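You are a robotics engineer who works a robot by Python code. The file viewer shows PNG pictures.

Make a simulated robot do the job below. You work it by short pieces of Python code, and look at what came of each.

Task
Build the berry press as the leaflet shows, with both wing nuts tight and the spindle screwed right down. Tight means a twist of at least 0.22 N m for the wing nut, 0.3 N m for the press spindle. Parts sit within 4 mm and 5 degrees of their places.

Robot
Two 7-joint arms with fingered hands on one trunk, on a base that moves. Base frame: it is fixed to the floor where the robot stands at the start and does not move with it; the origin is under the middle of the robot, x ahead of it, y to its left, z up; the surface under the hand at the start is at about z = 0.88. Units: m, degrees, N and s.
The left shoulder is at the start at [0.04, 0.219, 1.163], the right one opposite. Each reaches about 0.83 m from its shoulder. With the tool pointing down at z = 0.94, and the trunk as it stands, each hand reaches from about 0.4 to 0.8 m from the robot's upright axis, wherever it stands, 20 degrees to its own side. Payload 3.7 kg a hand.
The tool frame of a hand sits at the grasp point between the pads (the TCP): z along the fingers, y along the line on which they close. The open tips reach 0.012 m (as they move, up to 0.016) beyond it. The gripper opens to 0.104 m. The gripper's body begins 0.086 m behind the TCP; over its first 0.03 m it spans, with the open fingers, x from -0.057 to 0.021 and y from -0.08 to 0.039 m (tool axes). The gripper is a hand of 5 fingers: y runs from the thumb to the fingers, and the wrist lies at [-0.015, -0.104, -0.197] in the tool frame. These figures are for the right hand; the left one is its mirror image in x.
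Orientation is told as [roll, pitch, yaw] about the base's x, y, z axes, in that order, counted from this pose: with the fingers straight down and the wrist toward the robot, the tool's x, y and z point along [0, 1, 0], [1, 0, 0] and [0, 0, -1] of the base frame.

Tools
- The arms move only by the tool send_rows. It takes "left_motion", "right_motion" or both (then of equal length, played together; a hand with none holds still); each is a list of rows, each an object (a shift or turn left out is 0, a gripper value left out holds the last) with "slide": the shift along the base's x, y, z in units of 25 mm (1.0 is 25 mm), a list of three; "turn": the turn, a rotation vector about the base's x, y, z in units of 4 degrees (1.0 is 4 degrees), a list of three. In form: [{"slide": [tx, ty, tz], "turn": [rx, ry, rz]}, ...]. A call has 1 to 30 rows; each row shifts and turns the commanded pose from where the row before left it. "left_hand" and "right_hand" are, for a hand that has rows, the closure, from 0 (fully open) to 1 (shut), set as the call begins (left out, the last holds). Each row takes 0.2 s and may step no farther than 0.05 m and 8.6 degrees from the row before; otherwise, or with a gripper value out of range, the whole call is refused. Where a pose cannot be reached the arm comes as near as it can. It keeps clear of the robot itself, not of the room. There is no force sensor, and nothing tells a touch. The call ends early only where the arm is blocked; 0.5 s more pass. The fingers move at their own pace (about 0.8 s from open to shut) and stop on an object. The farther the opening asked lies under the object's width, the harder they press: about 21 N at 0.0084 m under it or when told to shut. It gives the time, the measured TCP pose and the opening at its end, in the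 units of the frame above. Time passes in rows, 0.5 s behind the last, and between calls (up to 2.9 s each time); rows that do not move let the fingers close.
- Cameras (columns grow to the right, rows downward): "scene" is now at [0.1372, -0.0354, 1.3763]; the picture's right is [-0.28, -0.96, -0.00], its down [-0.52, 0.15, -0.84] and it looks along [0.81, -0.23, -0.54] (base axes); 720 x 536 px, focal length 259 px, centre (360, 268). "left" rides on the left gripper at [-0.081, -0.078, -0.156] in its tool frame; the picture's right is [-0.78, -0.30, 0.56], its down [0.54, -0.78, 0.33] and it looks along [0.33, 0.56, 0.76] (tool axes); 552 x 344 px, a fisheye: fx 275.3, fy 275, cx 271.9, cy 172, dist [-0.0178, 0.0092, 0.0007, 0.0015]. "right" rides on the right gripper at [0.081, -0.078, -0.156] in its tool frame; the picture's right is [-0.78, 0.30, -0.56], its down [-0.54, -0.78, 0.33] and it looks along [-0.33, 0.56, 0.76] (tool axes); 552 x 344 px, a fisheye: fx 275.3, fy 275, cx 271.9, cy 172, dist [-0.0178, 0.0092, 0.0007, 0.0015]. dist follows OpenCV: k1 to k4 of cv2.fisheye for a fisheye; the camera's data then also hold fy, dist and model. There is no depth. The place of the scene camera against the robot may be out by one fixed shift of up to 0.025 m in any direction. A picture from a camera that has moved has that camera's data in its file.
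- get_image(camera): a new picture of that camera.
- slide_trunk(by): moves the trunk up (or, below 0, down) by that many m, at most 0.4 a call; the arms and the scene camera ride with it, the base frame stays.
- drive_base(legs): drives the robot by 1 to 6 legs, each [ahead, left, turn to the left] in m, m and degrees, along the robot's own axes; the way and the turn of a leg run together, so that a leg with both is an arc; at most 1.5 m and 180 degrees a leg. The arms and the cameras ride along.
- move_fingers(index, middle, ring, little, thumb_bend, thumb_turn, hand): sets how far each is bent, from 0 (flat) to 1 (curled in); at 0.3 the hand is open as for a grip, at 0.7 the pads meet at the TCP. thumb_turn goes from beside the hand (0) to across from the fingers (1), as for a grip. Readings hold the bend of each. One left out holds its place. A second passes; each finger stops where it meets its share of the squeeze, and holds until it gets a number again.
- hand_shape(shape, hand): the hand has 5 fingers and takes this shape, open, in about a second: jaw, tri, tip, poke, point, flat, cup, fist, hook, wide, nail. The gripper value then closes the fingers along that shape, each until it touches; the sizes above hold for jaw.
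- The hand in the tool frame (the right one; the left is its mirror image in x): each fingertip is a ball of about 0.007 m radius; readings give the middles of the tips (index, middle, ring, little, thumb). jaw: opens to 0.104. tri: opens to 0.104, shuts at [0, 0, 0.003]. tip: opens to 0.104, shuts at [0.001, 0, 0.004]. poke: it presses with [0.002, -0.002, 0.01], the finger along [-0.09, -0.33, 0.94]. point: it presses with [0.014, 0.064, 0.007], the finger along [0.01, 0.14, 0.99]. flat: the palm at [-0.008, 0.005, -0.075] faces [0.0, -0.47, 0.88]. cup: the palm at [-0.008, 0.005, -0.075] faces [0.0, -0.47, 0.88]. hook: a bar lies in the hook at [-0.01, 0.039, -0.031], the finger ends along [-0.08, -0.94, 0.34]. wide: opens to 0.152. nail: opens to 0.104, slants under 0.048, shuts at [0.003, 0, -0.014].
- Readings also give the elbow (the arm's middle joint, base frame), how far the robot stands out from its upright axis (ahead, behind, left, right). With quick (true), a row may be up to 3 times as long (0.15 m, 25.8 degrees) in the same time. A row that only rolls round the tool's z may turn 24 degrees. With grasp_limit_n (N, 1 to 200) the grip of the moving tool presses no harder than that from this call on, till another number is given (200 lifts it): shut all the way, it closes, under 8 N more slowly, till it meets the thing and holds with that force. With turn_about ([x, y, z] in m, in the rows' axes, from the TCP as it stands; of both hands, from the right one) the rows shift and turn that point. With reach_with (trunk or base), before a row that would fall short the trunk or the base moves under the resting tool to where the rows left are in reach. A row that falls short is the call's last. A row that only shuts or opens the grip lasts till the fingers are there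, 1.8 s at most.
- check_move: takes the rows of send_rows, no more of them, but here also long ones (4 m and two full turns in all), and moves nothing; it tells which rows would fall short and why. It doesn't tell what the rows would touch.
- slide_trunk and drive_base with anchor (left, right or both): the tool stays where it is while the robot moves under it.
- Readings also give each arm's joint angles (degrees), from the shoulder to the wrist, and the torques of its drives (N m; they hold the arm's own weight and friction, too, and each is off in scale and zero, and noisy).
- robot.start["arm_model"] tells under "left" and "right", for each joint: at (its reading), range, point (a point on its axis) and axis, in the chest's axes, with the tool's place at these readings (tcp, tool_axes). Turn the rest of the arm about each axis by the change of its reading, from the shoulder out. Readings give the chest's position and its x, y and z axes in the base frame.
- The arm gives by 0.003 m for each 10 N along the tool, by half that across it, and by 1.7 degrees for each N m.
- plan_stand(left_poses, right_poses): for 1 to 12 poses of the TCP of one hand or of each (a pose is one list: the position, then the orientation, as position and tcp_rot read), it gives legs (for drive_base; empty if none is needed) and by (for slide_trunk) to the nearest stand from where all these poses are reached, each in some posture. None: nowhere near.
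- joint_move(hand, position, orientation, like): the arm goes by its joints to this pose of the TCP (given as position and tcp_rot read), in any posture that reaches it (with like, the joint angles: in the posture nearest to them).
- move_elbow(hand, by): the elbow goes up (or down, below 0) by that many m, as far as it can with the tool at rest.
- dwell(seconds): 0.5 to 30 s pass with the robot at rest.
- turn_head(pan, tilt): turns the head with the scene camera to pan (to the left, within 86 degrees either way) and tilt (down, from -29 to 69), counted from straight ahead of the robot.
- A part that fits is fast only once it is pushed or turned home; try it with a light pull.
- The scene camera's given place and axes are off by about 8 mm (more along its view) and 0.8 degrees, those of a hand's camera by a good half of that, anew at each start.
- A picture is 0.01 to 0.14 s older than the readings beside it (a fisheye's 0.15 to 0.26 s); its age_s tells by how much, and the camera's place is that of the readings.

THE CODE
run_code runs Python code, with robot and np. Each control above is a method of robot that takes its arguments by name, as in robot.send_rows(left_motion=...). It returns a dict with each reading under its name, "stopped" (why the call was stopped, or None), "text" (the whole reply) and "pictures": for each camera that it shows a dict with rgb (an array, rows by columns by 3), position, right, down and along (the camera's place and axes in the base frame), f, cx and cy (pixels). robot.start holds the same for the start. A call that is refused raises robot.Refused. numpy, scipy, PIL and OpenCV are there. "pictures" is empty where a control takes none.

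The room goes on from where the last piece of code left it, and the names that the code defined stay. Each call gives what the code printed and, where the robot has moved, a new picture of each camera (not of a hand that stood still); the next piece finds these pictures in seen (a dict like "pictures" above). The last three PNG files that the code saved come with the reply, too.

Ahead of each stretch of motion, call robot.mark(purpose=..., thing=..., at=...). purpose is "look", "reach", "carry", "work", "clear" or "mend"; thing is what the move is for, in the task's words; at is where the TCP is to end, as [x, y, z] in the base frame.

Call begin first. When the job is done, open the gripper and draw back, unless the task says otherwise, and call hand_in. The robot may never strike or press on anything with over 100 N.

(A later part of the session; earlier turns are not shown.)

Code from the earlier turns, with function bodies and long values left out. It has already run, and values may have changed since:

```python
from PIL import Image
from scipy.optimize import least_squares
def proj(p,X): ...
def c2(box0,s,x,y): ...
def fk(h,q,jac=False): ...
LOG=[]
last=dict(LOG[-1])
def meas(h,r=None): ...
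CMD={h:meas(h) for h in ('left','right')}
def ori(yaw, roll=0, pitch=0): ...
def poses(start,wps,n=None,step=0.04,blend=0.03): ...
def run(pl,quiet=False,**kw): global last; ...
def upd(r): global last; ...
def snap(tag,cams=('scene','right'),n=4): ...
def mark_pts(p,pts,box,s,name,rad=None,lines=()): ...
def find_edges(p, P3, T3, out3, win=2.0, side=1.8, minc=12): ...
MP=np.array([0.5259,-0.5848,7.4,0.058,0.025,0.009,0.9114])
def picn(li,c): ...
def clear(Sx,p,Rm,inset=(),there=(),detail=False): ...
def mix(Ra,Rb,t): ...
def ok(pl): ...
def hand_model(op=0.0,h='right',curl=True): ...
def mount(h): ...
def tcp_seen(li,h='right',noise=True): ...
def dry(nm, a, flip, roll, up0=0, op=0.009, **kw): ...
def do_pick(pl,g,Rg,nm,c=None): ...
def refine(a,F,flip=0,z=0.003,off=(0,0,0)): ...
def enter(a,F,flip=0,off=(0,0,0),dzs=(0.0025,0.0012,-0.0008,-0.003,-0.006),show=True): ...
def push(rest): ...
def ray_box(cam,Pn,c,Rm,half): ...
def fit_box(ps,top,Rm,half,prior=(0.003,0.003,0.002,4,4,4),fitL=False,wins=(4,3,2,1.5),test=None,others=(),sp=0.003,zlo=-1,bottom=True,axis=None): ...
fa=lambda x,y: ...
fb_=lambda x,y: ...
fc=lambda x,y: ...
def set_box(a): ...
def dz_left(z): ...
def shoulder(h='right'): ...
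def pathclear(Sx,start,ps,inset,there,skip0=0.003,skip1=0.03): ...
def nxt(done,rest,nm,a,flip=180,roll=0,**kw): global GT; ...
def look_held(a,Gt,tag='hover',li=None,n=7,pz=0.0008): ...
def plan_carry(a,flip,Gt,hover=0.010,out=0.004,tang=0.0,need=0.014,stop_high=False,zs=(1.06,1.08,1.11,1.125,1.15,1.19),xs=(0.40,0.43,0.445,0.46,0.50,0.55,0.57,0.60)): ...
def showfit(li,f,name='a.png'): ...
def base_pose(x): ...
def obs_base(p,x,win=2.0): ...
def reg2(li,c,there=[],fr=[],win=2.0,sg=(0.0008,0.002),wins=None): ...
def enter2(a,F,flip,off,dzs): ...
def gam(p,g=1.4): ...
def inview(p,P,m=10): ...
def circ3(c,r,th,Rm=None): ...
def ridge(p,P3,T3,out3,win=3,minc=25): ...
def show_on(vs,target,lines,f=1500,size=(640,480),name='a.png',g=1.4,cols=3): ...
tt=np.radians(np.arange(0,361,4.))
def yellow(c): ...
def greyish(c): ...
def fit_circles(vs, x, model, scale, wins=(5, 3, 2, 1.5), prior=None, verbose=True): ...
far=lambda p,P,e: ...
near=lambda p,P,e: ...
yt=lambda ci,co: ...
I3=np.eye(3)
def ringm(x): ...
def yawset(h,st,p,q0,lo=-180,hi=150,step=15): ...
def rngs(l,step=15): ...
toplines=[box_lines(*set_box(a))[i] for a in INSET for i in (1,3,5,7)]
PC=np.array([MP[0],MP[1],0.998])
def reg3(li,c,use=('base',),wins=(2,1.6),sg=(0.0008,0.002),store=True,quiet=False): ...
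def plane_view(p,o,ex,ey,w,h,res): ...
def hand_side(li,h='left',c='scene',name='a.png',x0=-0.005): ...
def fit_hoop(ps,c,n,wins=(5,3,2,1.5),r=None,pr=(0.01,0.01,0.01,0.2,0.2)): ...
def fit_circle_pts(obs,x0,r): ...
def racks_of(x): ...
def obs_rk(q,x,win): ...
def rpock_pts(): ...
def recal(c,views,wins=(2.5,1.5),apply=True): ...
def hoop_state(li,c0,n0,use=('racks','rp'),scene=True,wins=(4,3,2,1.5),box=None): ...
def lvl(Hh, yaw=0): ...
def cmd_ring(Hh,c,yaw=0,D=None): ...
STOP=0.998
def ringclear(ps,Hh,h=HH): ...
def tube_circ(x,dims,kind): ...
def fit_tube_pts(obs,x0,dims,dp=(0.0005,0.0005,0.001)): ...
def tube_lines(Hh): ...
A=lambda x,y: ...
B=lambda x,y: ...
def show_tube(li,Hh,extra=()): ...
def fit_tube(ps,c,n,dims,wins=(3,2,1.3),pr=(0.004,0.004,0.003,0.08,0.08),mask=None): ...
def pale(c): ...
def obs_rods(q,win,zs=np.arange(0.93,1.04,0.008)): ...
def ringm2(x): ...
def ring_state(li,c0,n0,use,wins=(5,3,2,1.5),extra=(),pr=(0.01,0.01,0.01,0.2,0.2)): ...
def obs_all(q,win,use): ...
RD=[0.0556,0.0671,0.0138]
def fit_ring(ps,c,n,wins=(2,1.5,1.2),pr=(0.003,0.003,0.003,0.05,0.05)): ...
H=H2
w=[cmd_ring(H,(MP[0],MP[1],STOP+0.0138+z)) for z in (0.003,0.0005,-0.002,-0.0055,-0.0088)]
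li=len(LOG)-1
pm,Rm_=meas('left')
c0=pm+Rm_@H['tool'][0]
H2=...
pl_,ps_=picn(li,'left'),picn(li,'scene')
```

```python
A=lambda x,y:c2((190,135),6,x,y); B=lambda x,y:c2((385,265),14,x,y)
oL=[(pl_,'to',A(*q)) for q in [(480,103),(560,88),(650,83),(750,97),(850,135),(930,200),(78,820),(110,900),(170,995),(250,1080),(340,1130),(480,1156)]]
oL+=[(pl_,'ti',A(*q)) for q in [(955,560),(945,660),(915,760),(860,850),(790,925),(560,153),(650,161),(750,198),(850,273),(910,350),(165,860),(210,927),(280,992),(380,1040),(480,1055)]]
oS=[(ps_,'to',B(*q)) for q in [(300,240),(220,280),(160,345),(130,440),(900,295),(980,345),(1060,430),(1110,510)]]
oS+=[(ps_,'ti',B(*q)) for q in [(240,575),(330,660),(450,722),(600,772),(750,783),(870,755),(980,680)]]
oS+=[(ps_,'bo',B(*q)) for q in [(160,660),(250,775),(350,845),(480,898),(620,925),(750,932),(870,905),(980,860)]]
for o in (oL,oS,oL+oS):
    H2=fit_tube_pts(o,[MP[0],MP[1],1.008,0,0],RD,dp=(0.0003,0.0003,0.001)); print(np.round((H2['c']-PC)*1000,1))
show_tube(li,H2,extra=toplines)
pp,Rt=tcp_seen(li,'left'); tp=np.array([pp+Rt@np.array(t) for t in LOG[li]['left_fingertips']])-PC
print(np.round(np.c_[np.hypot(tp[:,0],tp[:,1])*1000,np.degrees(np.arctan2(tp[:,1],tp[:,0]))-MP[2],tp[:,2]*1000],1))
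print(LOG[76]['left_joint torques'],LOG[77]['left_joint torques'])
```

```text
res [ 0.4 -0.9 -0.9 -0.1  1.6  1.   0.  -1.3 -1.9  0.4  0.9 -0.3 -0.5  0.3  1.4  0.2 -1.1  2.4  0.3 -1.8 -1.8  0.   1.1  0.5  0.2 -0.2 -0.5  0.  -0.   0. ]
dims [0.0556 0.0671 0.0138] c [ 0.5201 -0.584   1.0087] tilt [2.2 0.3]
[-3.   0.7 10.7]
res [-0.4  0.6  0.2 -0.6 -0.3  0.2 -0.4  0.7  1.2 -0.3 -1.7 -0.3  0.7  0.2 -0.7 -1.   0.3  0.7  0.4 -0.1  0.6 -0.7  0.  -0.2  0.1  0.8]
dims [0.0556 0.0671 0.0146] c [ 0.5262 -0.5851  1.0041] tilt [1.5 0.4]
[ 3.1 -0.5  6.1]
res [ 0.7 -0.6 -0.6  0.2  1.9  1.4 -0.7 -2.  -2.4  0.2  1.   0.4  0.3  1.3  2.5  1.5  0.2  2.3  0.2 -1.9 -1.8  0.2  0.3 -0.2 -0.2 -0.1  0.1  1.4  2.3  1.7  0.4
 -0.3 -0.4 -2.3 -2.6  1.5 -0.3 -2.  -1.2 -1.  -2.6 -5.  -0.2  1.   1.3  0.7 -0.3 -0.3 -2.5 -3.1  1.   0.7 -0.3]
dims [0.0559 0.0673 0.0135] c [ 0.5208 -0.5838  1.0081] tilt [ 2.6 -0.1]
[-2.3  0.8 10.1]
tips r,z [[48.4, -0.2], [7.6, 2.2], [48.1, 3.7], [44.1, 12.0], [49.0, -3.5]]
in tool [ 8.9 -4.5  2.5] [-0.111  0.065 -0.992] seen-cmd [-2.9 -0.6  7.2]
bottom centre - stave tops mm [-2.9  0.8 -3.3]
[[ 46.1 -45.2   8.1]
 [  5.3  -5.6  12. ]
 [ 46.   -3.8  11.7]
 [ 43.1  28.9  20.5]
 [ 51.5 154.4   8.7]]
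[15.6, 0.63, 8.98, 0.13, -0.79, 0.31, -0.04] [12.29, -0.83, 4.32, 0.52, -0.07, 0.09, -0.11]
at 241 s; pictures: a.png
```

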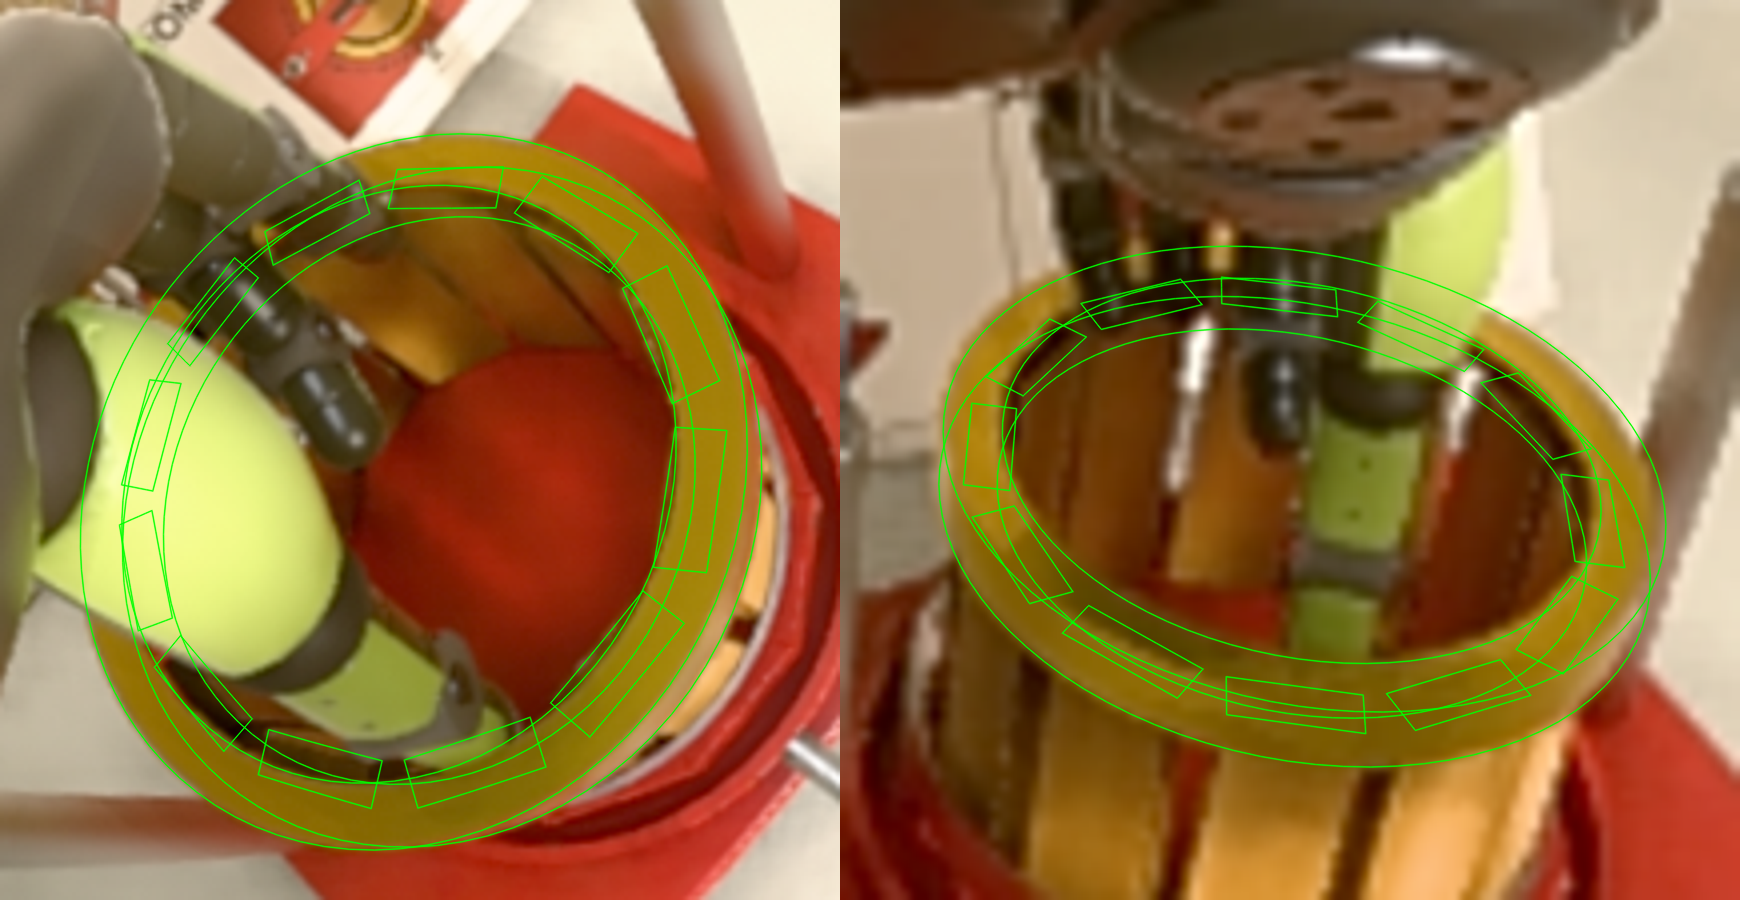

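```python
def jac_world(h,d):
    cp=np.array(d['chest position']); cR=np.array(d['chest axes']).T; p,RR,J,ps=fk(h,np.array(d[h+'_joint angles'],float),True)
    return np.r_[cR@J[:3],cR@J[3:]]
J=jac_world('left',LOG[77]); dt=np.array(LOG[77]['left_joint torques'])-np.array(LOG[76]['left_joint torques'])
pm,Rm_=meas('left',LOG[77])
for nm,t in (('centre',[0.009,-0.0045,0.003]),('thumb',LOG[77]['left_fingertips'][4]),('index',LOG[77]['left_fingertips'][0]),('ring',LOG[77]['left_fingertips'][2])):
    r_=Rm_@np.array(t); Jp=J[:3]+np.cross(J[3:].T,r_).T
    W=1/np.array([0.6,0.6,0.4,0.4,0.12,0.12,0.08]); f,res,*_=np.linalg.lstsq(-Jp.T*W[:,None],dt*W,rcond=None); print(nm,np.round(f,1),np.round(-Jp.T@f-dt,2),res)
print([LOG[l]['left_joint torques'] for l in (70,71,72,73,76,77)])
```

```text
centre [-0.4  1.1  9.9] [-1.26  1.39  1.29 -0.78  0.17  0.07  0.02] [26.4329]
thumb [ 1.1  0.6 11. ] [-1.51  0.99  0.94 -0.28  0.06  0.06 -0.02] [15.6316]
index [-1.4  1.9  8.8] [-0.96  1.47  1.59 -1.09  0.23  0.09 -0.01] [36.0966]
ring [-1.4  0.8  8.6] [-0.87  1.79  1.8  -1.08  0.24  0.11  0.12] [45.2759]
[[14.52, 1.27, 7.35, -0.08, -0.62, 0.03, -0.07], [15.88, -0.46, 7.48, -0.87, -0.75, 0.23, -0.02], [15.56, 0.41, 7.09, 0.3, -0.5, 0.18, 0.01], [14.31, 1.69, 6.74, 0.06, -0.59, 0.06, 0.04], [15.6, 0.63, 8.98, 0.13, -0.79, 0.31, -0.04], [12.29, -0.83, 4.32, 0.52, -0.07, 0.09, -0.11]]
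at 241 s; pictures: none, as the robot has not moved
```

```python
p0,Rc=CMD['left']
run({'left':[(p0+[0.0005,0,0.0045],Rc),(p0+[0.001,0,0.0066],Rc)]}); print(last['left_joint torques'])
robot.mark(purpose='clear',thing='yellow ring',at=[float(v) for v in CMD['left'][0]])
run({'left':[CMD['left']]*2},left_hand=0.55); print(last['left_shape'],last['left_fingertips'],last['left_bend'])
snap('ring released',('scene','left')); li=len(LOG)-1
reg3(li,'scene',('base',),quiet=True); reg3(li,'left',('base','rods'),wins=(4,3,2,1.5))
for cams in (['left'],['scene'],['left','scene']): H2=fit_ring([picn(li,c) for c in cams],PC+[0,0,0.003],[0,0,1.],wins=(4,3,2,1.5,1.2))
show_tube(li,H2)
Image.fromarray(np.hstack([mark_pts(gam(picn(li,'left'),1.6),[],(180,115,390,340),4,None),mark_pts(gam(picn(li,'scene'),1.4),[],(384,265,474,355),10,None)])).save('b.png')
```

```text
left t 242.4 at [ 0.5237 -0.5935  1.0111] rot [-7.2, -1.5, -19.8] meas-cmd mm [-2.3 -0.7 -0.1] deg [0.4 0.1 0.1] open 0.0816 q [ 86  27 -77 106  51 -95  89]
[15.91, -0.75, 8.12, 0.42, -0.87, 0.12, 0.08]
left t 243.3 at [ 0.5253 -0.5936  1.0118] rot [-7.1, -1.6, -19.9] meas-cmd mm [-0.7 -0.8  0.6] deg [0.5 0.  0. ] open 0.053 q [ 86  27 -77 106  50 -95  89]
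tri [[-0.0093, 0.0345, 0.004], [0.0087, 0.0313, 0.0035], [0.025, -0.0068, -0.0542], [0.0357, -0.008, -0.062], [-0.0005, -0.0342, 0.0029]] [0.48, 0.52, 0.95, 0.96, 0.49, 1.0]
LOG 78 ring released
78 left reg [('base', 77), ('rod', 14), ('rod', 11), ('rod', 8), ('rod', 14)] [-0.2  0.4 -0.2] [-0.02 -0.12  0.05] med 0.15
top centre - press [ 6.1 -0.5 -4.6] tilt [-5.1 -6.6] n [('to', 7), ('ti', 30), ('bi', 32), ('bo', 7)] med 0.79
top centre - press [ 5.9 -4.1 -0.4] tilt [ 1.1 -3.2] n [('to', 36), ('ti', 55), ('bi', 39), ('bo', 24)] med 0.56
top centre - press [ 2.9 -3.7  4. ] tilt [ 0.2 -0.7] n [('to', 10), ('ti', 34), ('bi', 21), ('to', 54), ('ti', 55), ('bi', 38), ('bo', 19)] med 0.46
tips r,z [[37.5, 10.1], [31.3, 8.1], [27.9, 61.7], [39.5, 67.9], [34.9, 7.4]]
in tool [ 7.  -0.2 10.7] [-0.132  0.037 -0.99 ] seen-cmd [-2.  -0.8  2.3]
bottom centre - stave tops mm [ 2.9 -3.5 -9.8]
at 243 s; pictures: scene, left, a.png, b.png
```

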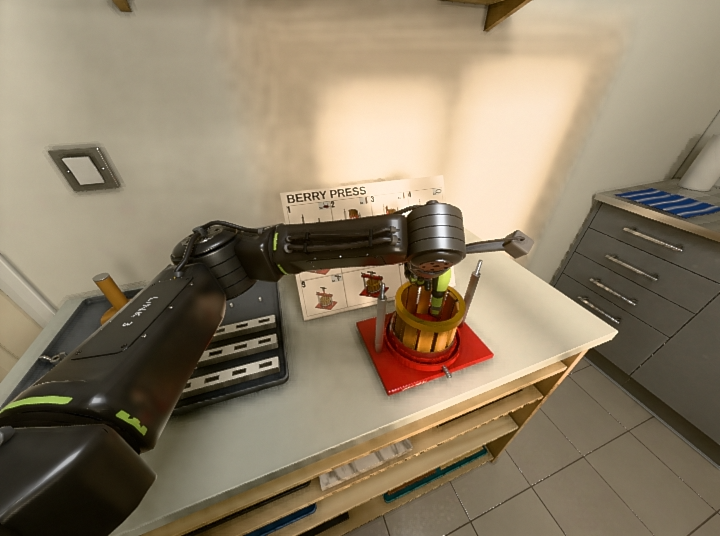

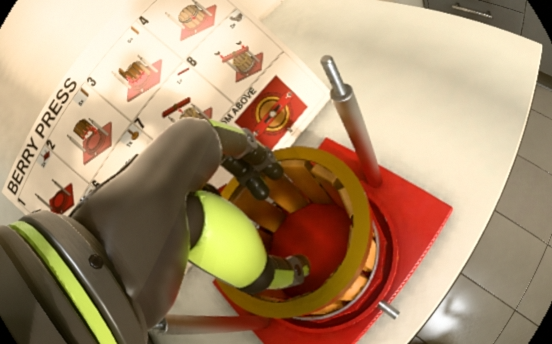

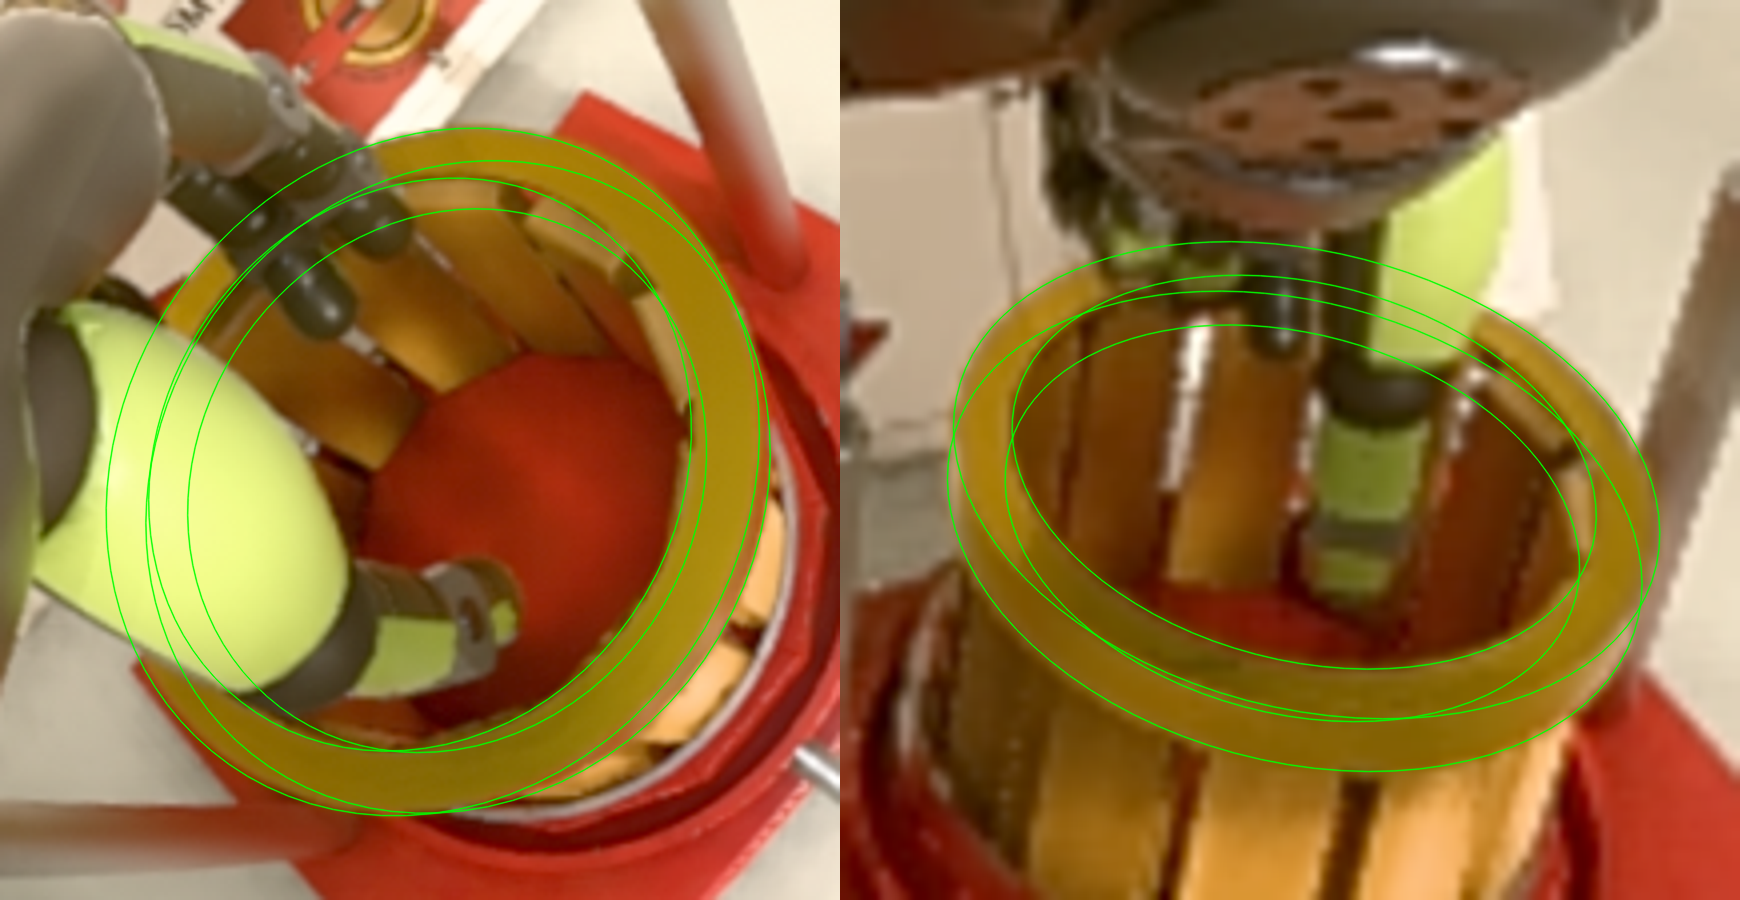

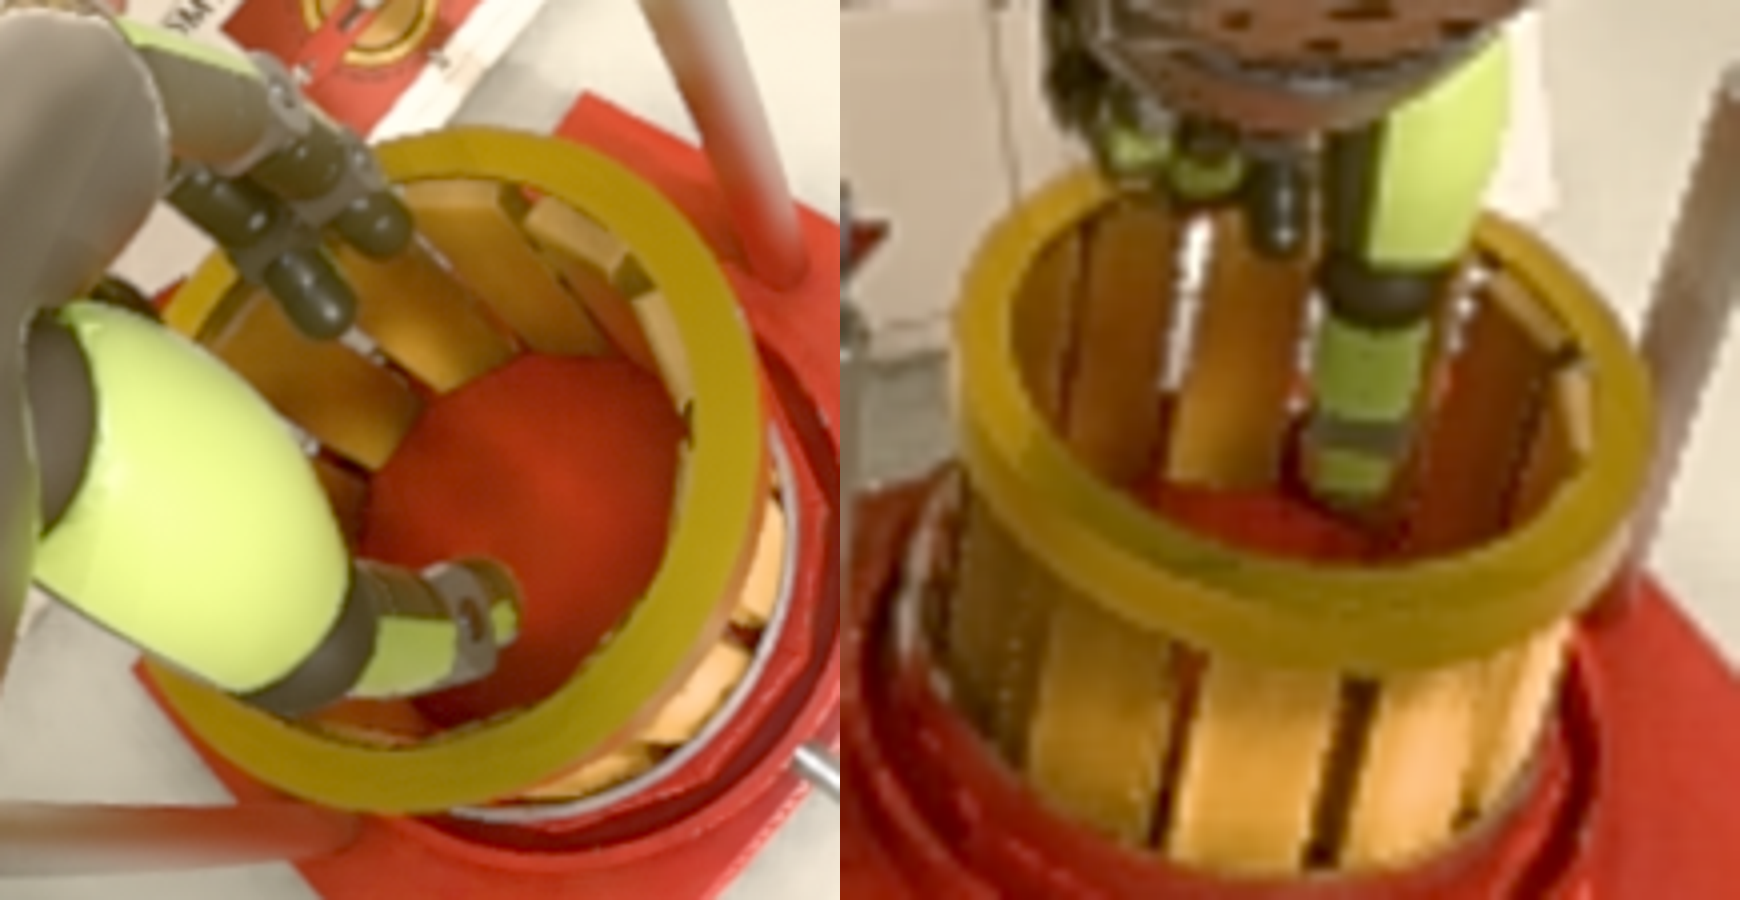

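```python
r=upd(robot.dwell(seconds=0.6))
snap('ring settled',('scene','left')); li=len(LOG)-1
reg3(li,'scene',('base',),quiet=True); reg3(li,'left',('base','rods'),wins=(4,3,2,1.5))
c0=H2['c']
for cams in (['left'],['scene'],['left','scene']): H2=fit_ring([picn(li,c) for c in cams],c0,[0,0,1.],wins=(3,2,1.5,1.2))
show_tube(li,H2,extra=toplines)
Image.fromarray(np.hstack([mark_pts(gam(picn(li,'left'),1.6),[],(180,115,390,340),4,None),mark_pts(gam(picn(li,'scene'),1.4),[],(384,265,474,355),10,None)])).save('b.png')
```

```text
LOG 79 ring settled
79 left reg [('base', 75), ('rod', 14), ('rod', 11), ('rod', 8), ('rod', 13)] [-0.   0.5 -0.3] [-0.02 -0.1   0.06] med 0.16
top centre - press [ 2.5 -4.4  5.2] tilt [ 0.9 -1.1] n [('to', 21), ('ti', 34), ('bi', 22)] med 0.43
top centre - press [ 2.9 -3.1  4.6] tilt [ 0.5 -0.4] n [('to', 56), ('ti', 56), ('bi', 43), ('bo', 20)] med 0.3
top centre - press [ 3.  -3.9  4.2] tilt [ 0.1 -0.5] n [('to', 23), ('ti', 32), ('bi', 19), ('to', 57), ('ti', 55), ('bi', 44), ('bo', 20)] med 0.55
tips r,z [[32.2, 8.8], [31.2, 8.9], [28.1, 61.5], [40.7, 66.0], [31.6, 6.4]]
in tool [ 6.8  0.1 10.5] [-0.131  0.035 -0.991] seen-cmd [-2.1 -0.7  2.2]
bottom centre - stave tops mm [ 3.  -3.7 -9.6]
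at 244 s; pictures: scene, a.png, b.png
```

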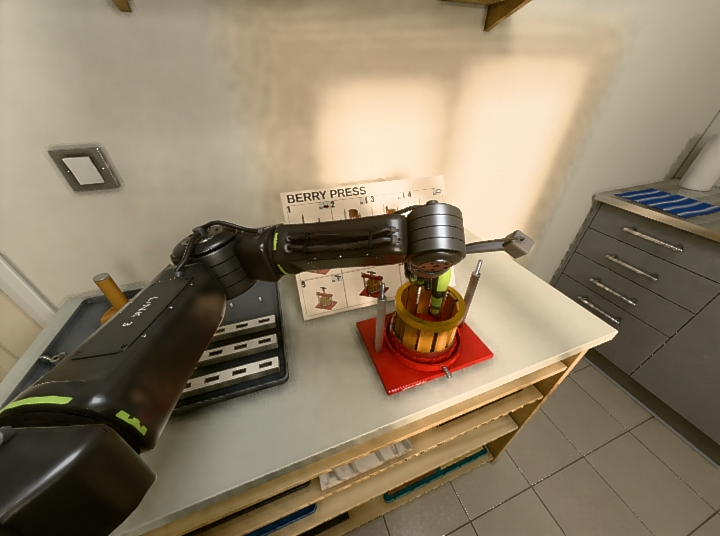

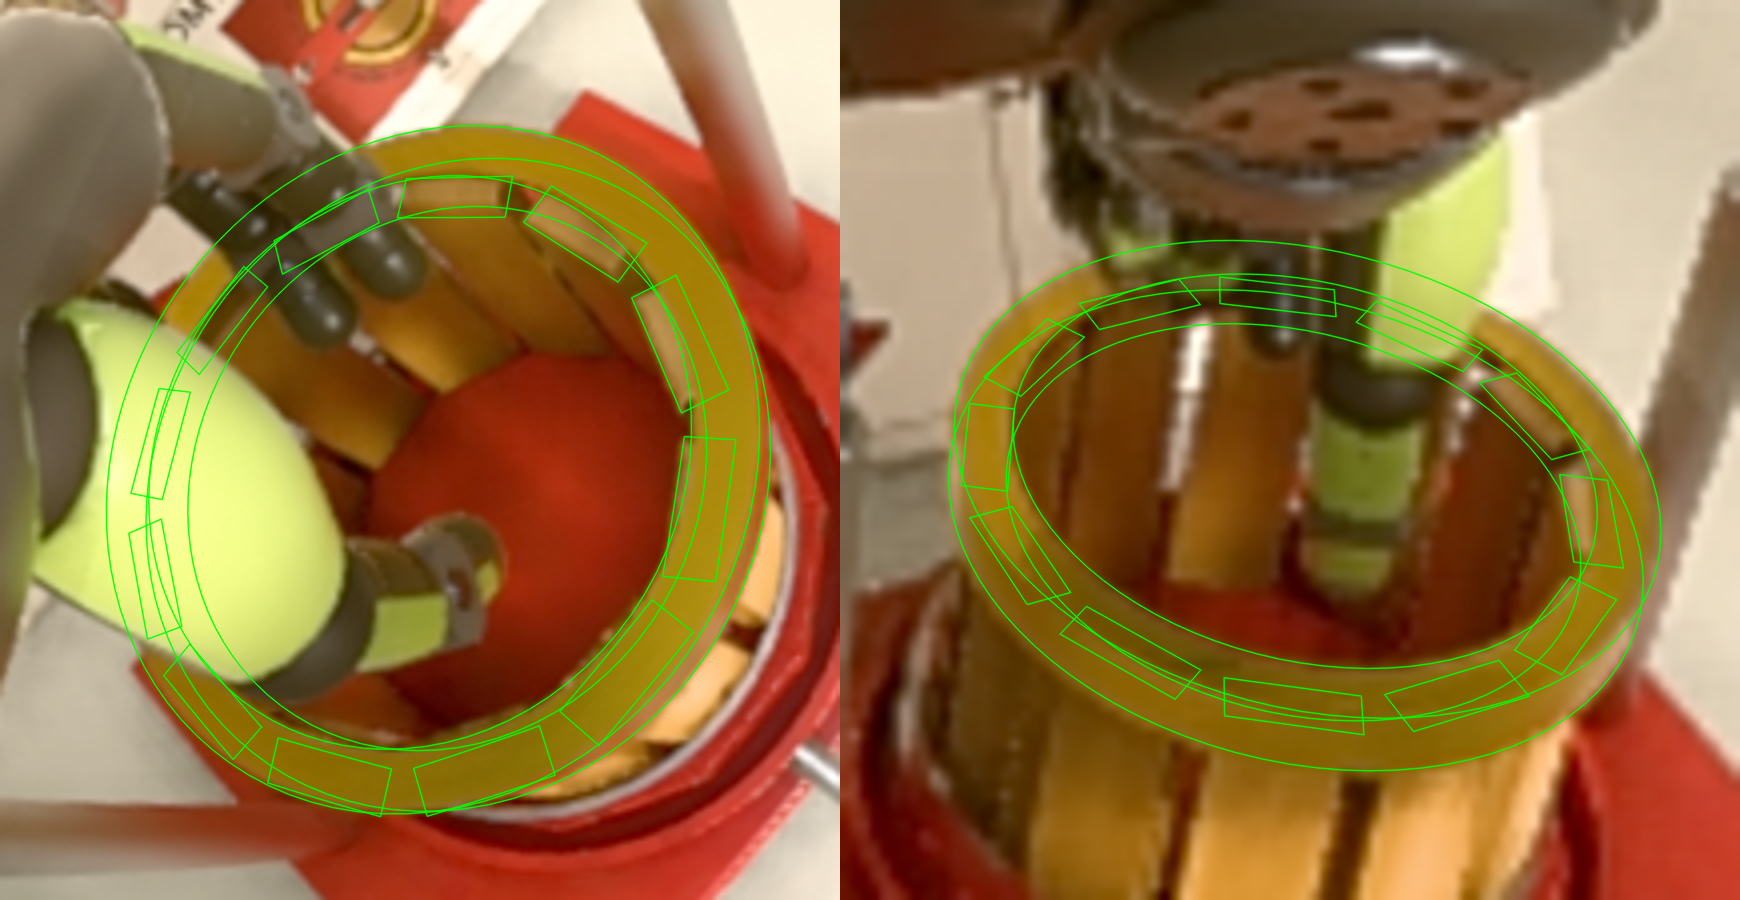

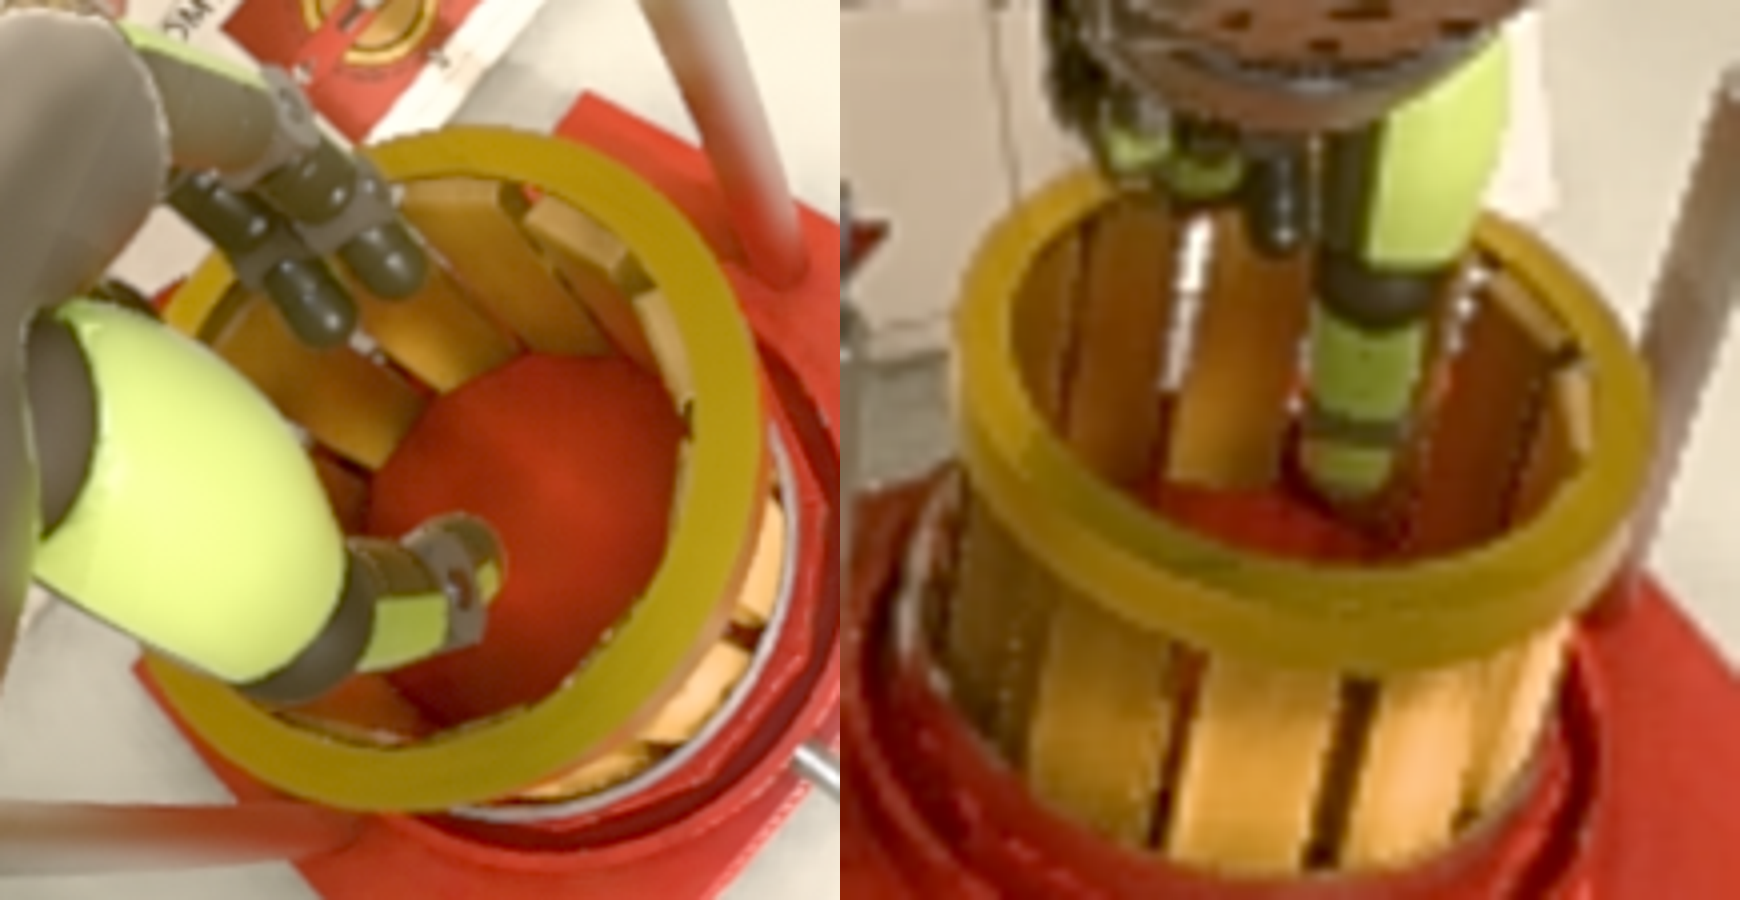

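```python
print(last['left_fingertips'])
off=(H2['c']-PC)[:2]; u=-off/np.linalg.norm(off); az=np.degrees(np.arctan2(u[1],u[0])); print(off,az)
Rp=ori(az-180); TH=np.array(last['left_fingertips'][4]); bias=np.array([-0.0017,-0.0008,0.0012])   # seen minus commanded, at this place
ct=np.r_[H2['c'][:2]+u*0.0642,1.0023+0.0085]
P=lambda d:(ct+np.array(d)-Rp@TH-bias,Rp)
p0,Rc=CMD['left']
a=poses(CMD['left'],[(p0+[-0.004,0.006,0.011],mix(Rc,Rp,0.2)),P([0,0,0.010]),P([0,0,0.003])],step=0.02,blend=0.008)
dr=np.r_[u,0]*0.0048
pl={'left':a+[P([0,0,-0.0005]),P([0,0,-0.0028]),P(dr*0.5+[0,0,-0.0028]),P(dr+[0,0,-0.0028])]}
Sx=hand_model(0.021,'left',True); print(len(pl['left']),[clear(Sx,p,Rm,detail=True)['rod'] for p,Rm in pl['left']])
print([np.round((p+Rm@TH-PC)*1000,1).tolist() for p,Rm in pl['left']])
if ok(pl):
    robot.mark(purpose='mend',thing='yellow ring',at=[float(v) for v in pl['left'][-1][0]])
    run(pl); print(last['left_fingertips'],last['left_joint torques'])
    snap('ring nudged',('scene','left')); li=len(LOG)-1
    reg3(li,'scene',('base',),quiet=True); reg3(li,'left',('base','rods'),wins=(4,3,2,1.5))
    for cams in (['left'],['scene'],['left','scene']): H2=fit_ring([picn(li,c) for c in cams],PC+[0,0,0.004],[0,0,1.],wins=(4,3,2,1.5,1.2))
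    pp,Rt=tcp_seen(li,'left'); print('thumb',np.round((pp+Rt@np.array(last['left_fingertips'][4])-PC)*1000,1))
    show_on([(li,'left'),(li,'scene')],PC,[tube_lines(H2)[i] for i in (0,1,3)]+toplines,f=1750,size=(900,900),cols=2,name='a.png')
    show_on([(li,'left'),(li,'scene')],PC,[],f=1750,size=(900,900),cols=2,name='b.png')
```

```text
[[-0.008, 0.0295, 0.0046], [0.009, 0.0314, 0.0024], [0.025, -0.0068, -0.0542], [0.0373, -0.0072, -0.0604], [0.0006, -0.0308, 0.0038]]
[ 0.003  -0.0039] 128.2380126387649
16 [np.float64(35.7), np.float64(37.6), np.float64(40.2), np.float64(39.8), np.float64(39.4), np.float64(39.2), np.float64(39.1), np.float64(39.2), np.float64(38.3), np.float64(37.0), np.float64(35.1), np.float64(33.6), np.float64(30.7), np.float64(28.7), np.float64(27.5), np.float64(26.3)]
[[-26.4, 4.0, 10.3], [-27.4, 7.5, 14.4], [-28.7, 12.3, 19.2], [-29.8, 17.2, 19.7], [-30.8, 22.1, 19.9], [-31.8, 26.9, 20.1], [-32.6, 31.6, 20.4], [-33.4, 36.2, 20.7], [-34.1, 40.8, 21.1], [-34.7, 45.1, 21.4], [-35.0, 47.1, 18.4], [-35.0, 47.4, 14.6], [-35.0, 47.4, 11.1], [-35.0, 47.4, 8.8], [-36.5, 49.3, 8.8], [-38.0, 51.1, 8.8]]
left t 247.6 at [ 0.5019 -0.5597  1.0115] rot [0.1, 0.1, -51.8] meas-cmd mm [-1.8 -1.7  0.9] deg [ 0.1 -0.  -0. ] open 0.0464 q [ 88  37 -77 114  61 -82  58]
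[[-0.008, 0.0295, 0.0046], [0.009, 0.0314, 0.0024], [0.025, -0.0068, -0.0542], [0.0373, -0.0072, -0.0604], [-0.0001, -0.0298, 0.0036]] [13.12, 0.28, 6.17, -0.51, -0.15, 0.22, -0.11]
LOG 80 ring nudged
80 left reg [('base', 104), ('rod', 5), ('rod', 4), ('rod', 10), ('rod', 14)] [-0.2 -0.3 -0.2] [ 0.05 -0.05  0.14] med 0.12
top centre - press [ 1.7 -0.7  4.6] tilt [0.  0.1] n [('to', 40), ('ti', 19), ('bi', 3), ('bo', 6)] med 0.35
top centre - press [ 1.7 -0.2  5. ] tilt [0.6 0.3] n [('to', 52), ('ti', 50), ('bi', 29), ('bo', 27)] med 0.37
top centre - press [ 1.2 -0.   5.6] tilt [0.5 0.2] n [('to', 39), ('ti', 25), ('bi', 3), ('bo', 5), ('to', 54), ('ti', 51), ('bi', 28), ('bo', 26)] med 0.4
thumb [-39.8  49.2  12.3]
at 248 s; pictures: scene, left, a.png, b.png
```

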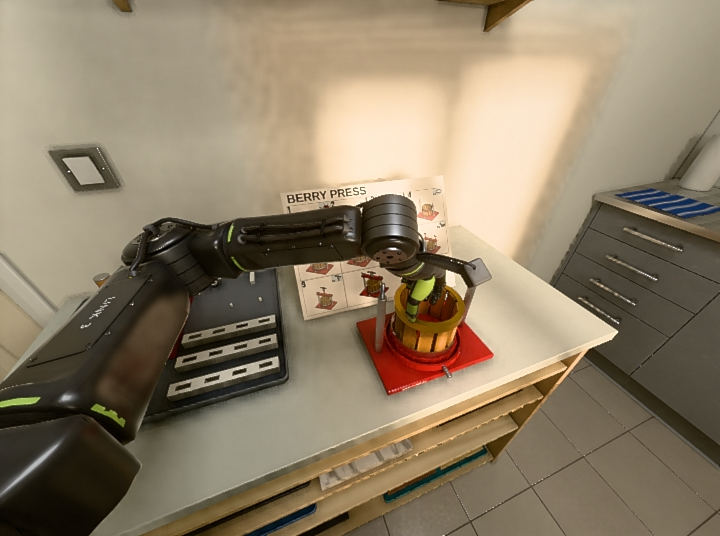

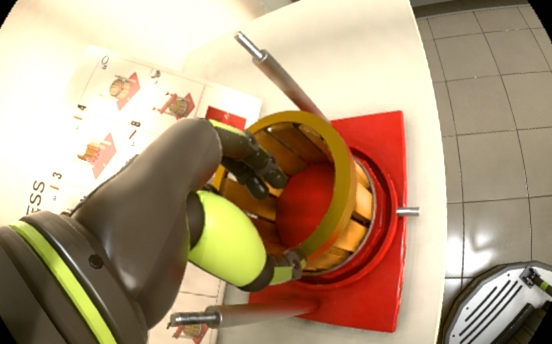

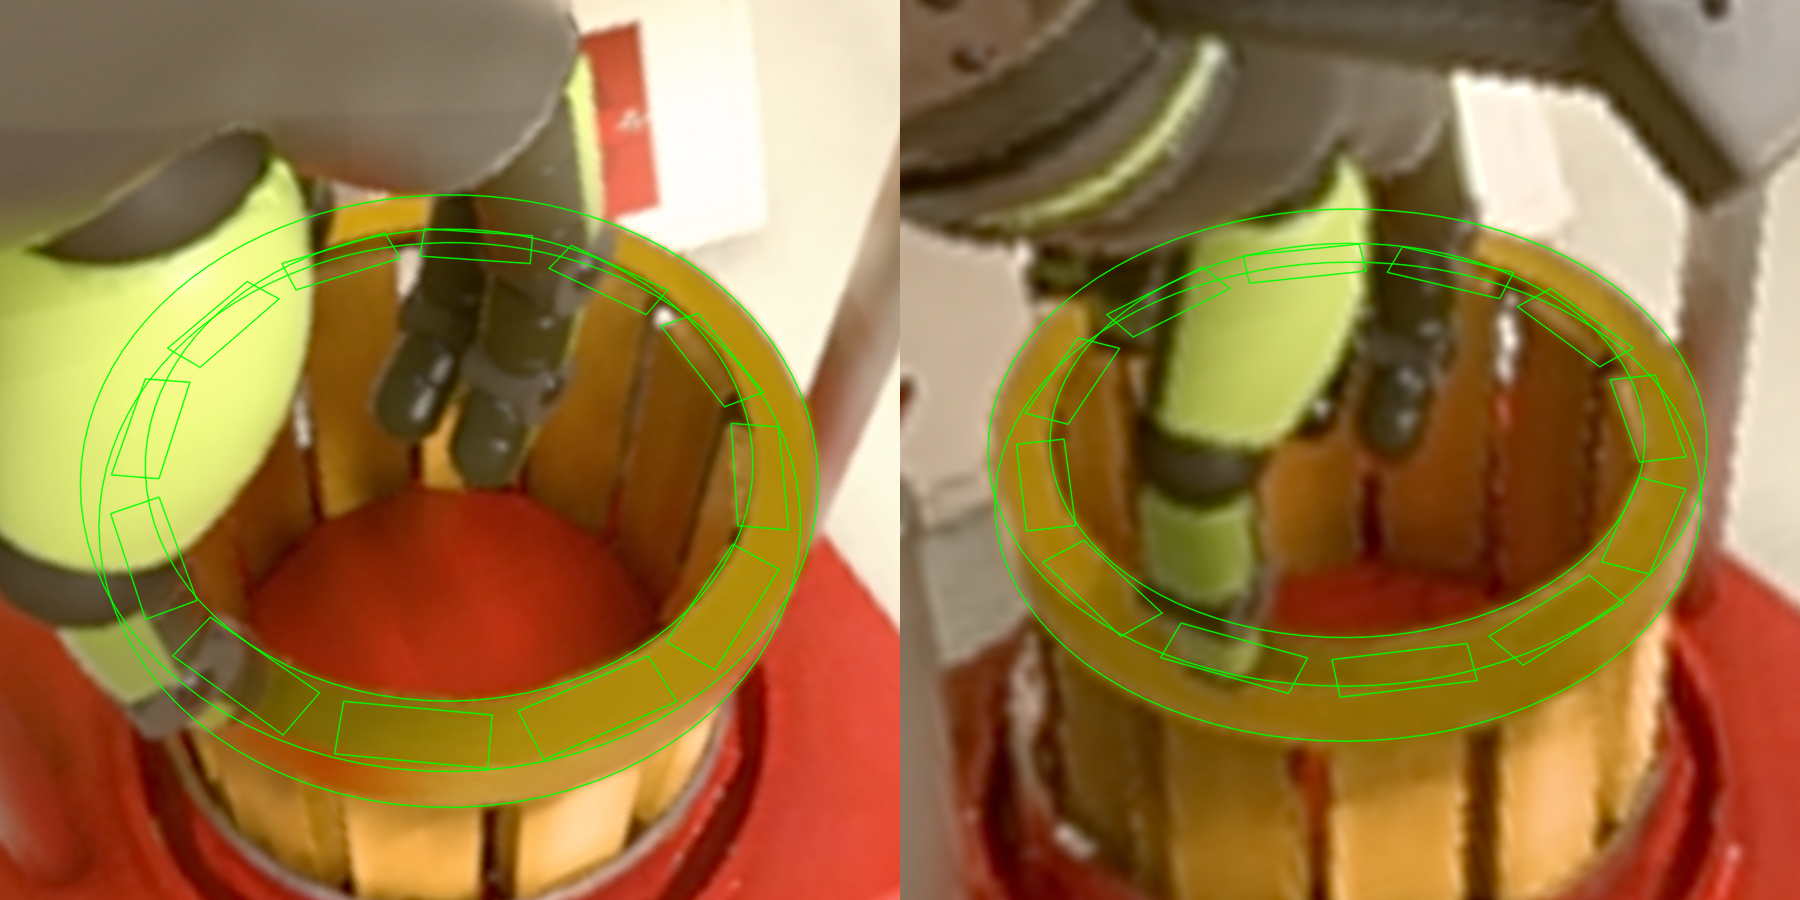

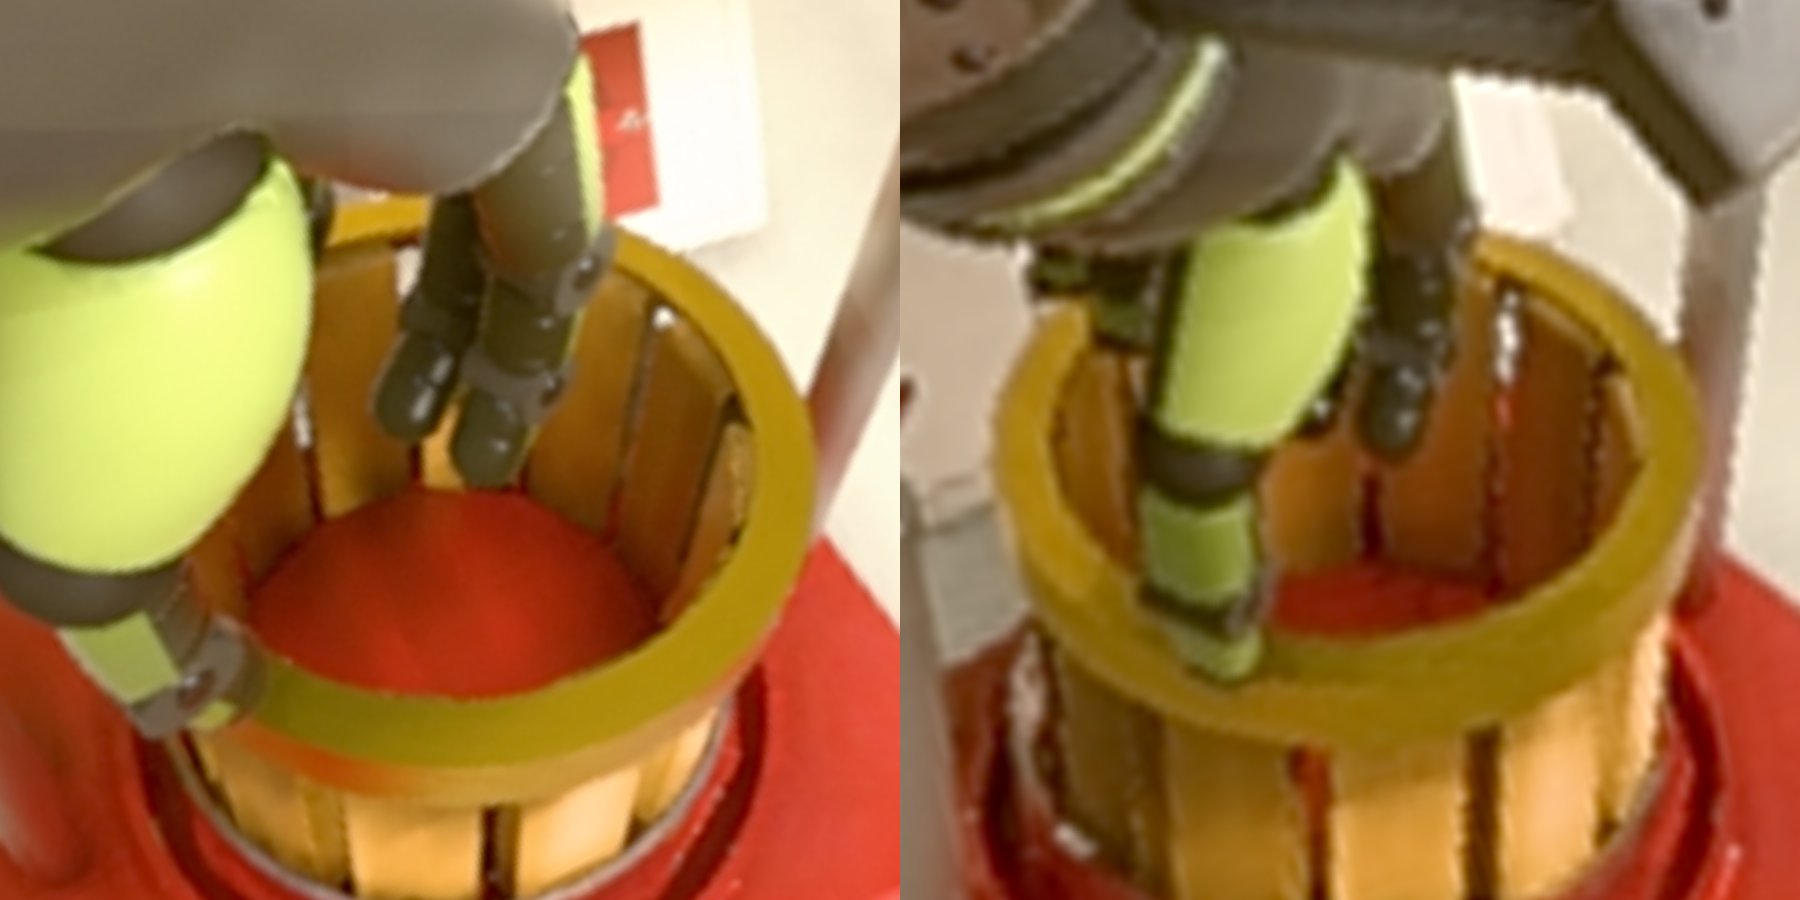

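```python
def woodc(c):
    r,g,b=c[...,0]+1e-6,c[...,1],c[...,2]; return (g/r>0.5)&(g/r<0.85)&(b/r<0.5)&(r>50)
wt=lambda ci,co:woodc(ci)&greyish(co)
silver=lambda ci,co:(ci[:,2]/(ci[:,0]+1e-6)>0.7)
def platem(x): # cx,cy,disc top z,disc r,stem top z, stem r
    return [((x[0],x[1],x[2]),x[3],I3,1,far,wt),((x[0],x[1],x[2]),x[3],I3,1,near,lambda ci,co:woodc(ci)&(ci.sum(1)>1.25*co.sum(1))),
            ((x[0],x[1],x[4]),x[5],I3,1,far,lambda ci,co:silver(ci,co)&(np.abs(ci.sum(1)-co.sum(1))>40))]
vs=[(29,'right'),(37,'right'),(25,'right'),(57,'right'),(53,'right'),(50,'right'),(0,'left'),(74,'left'),(75,'left'),(62,'scene'),(58,'scene'),(52,'scene'),(74,'scene')]
PL=fit_circles(vs,[0.7465,0.083,0.899,0.049,1.001,0.0135],platem,0.001,wins=(5,3,2,1.5))
x=PL; ln=[circ3((x[0],x[1],x[2]),x[3],tt)[0],circ3((x[0],x[1],0.885),x[3],tt)[0],circ3((x[0],x[1],x[4]),x[5],tt)[0],circ3((x[0],x[1],x[2]),x[5],tt)[0]]
show_on([(29,'right'),(37,'right'),(0,'left'),(75,'left'),(62,'scene'),(58,'scene')],(x[0],x[1],0.945),ln,f=1050,size=(600,520),name='a.png')
show_on([(57,'right'),(29,'right'),(75,'left'),(74,'left')],(0.705,-0.038,0.895),[],f=1250,size=(900,700),name='b.png',cols=2)
```

```text
[0.7422 0.0798 0.8992 0.0505 1.0063 0.0137] n [344, 447, 347] med 0.3 sd [0.0001 0.0001 0.0001 0.0001 0.0001 0.0001]
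at 248 s; pictures: a.png, b.png
```

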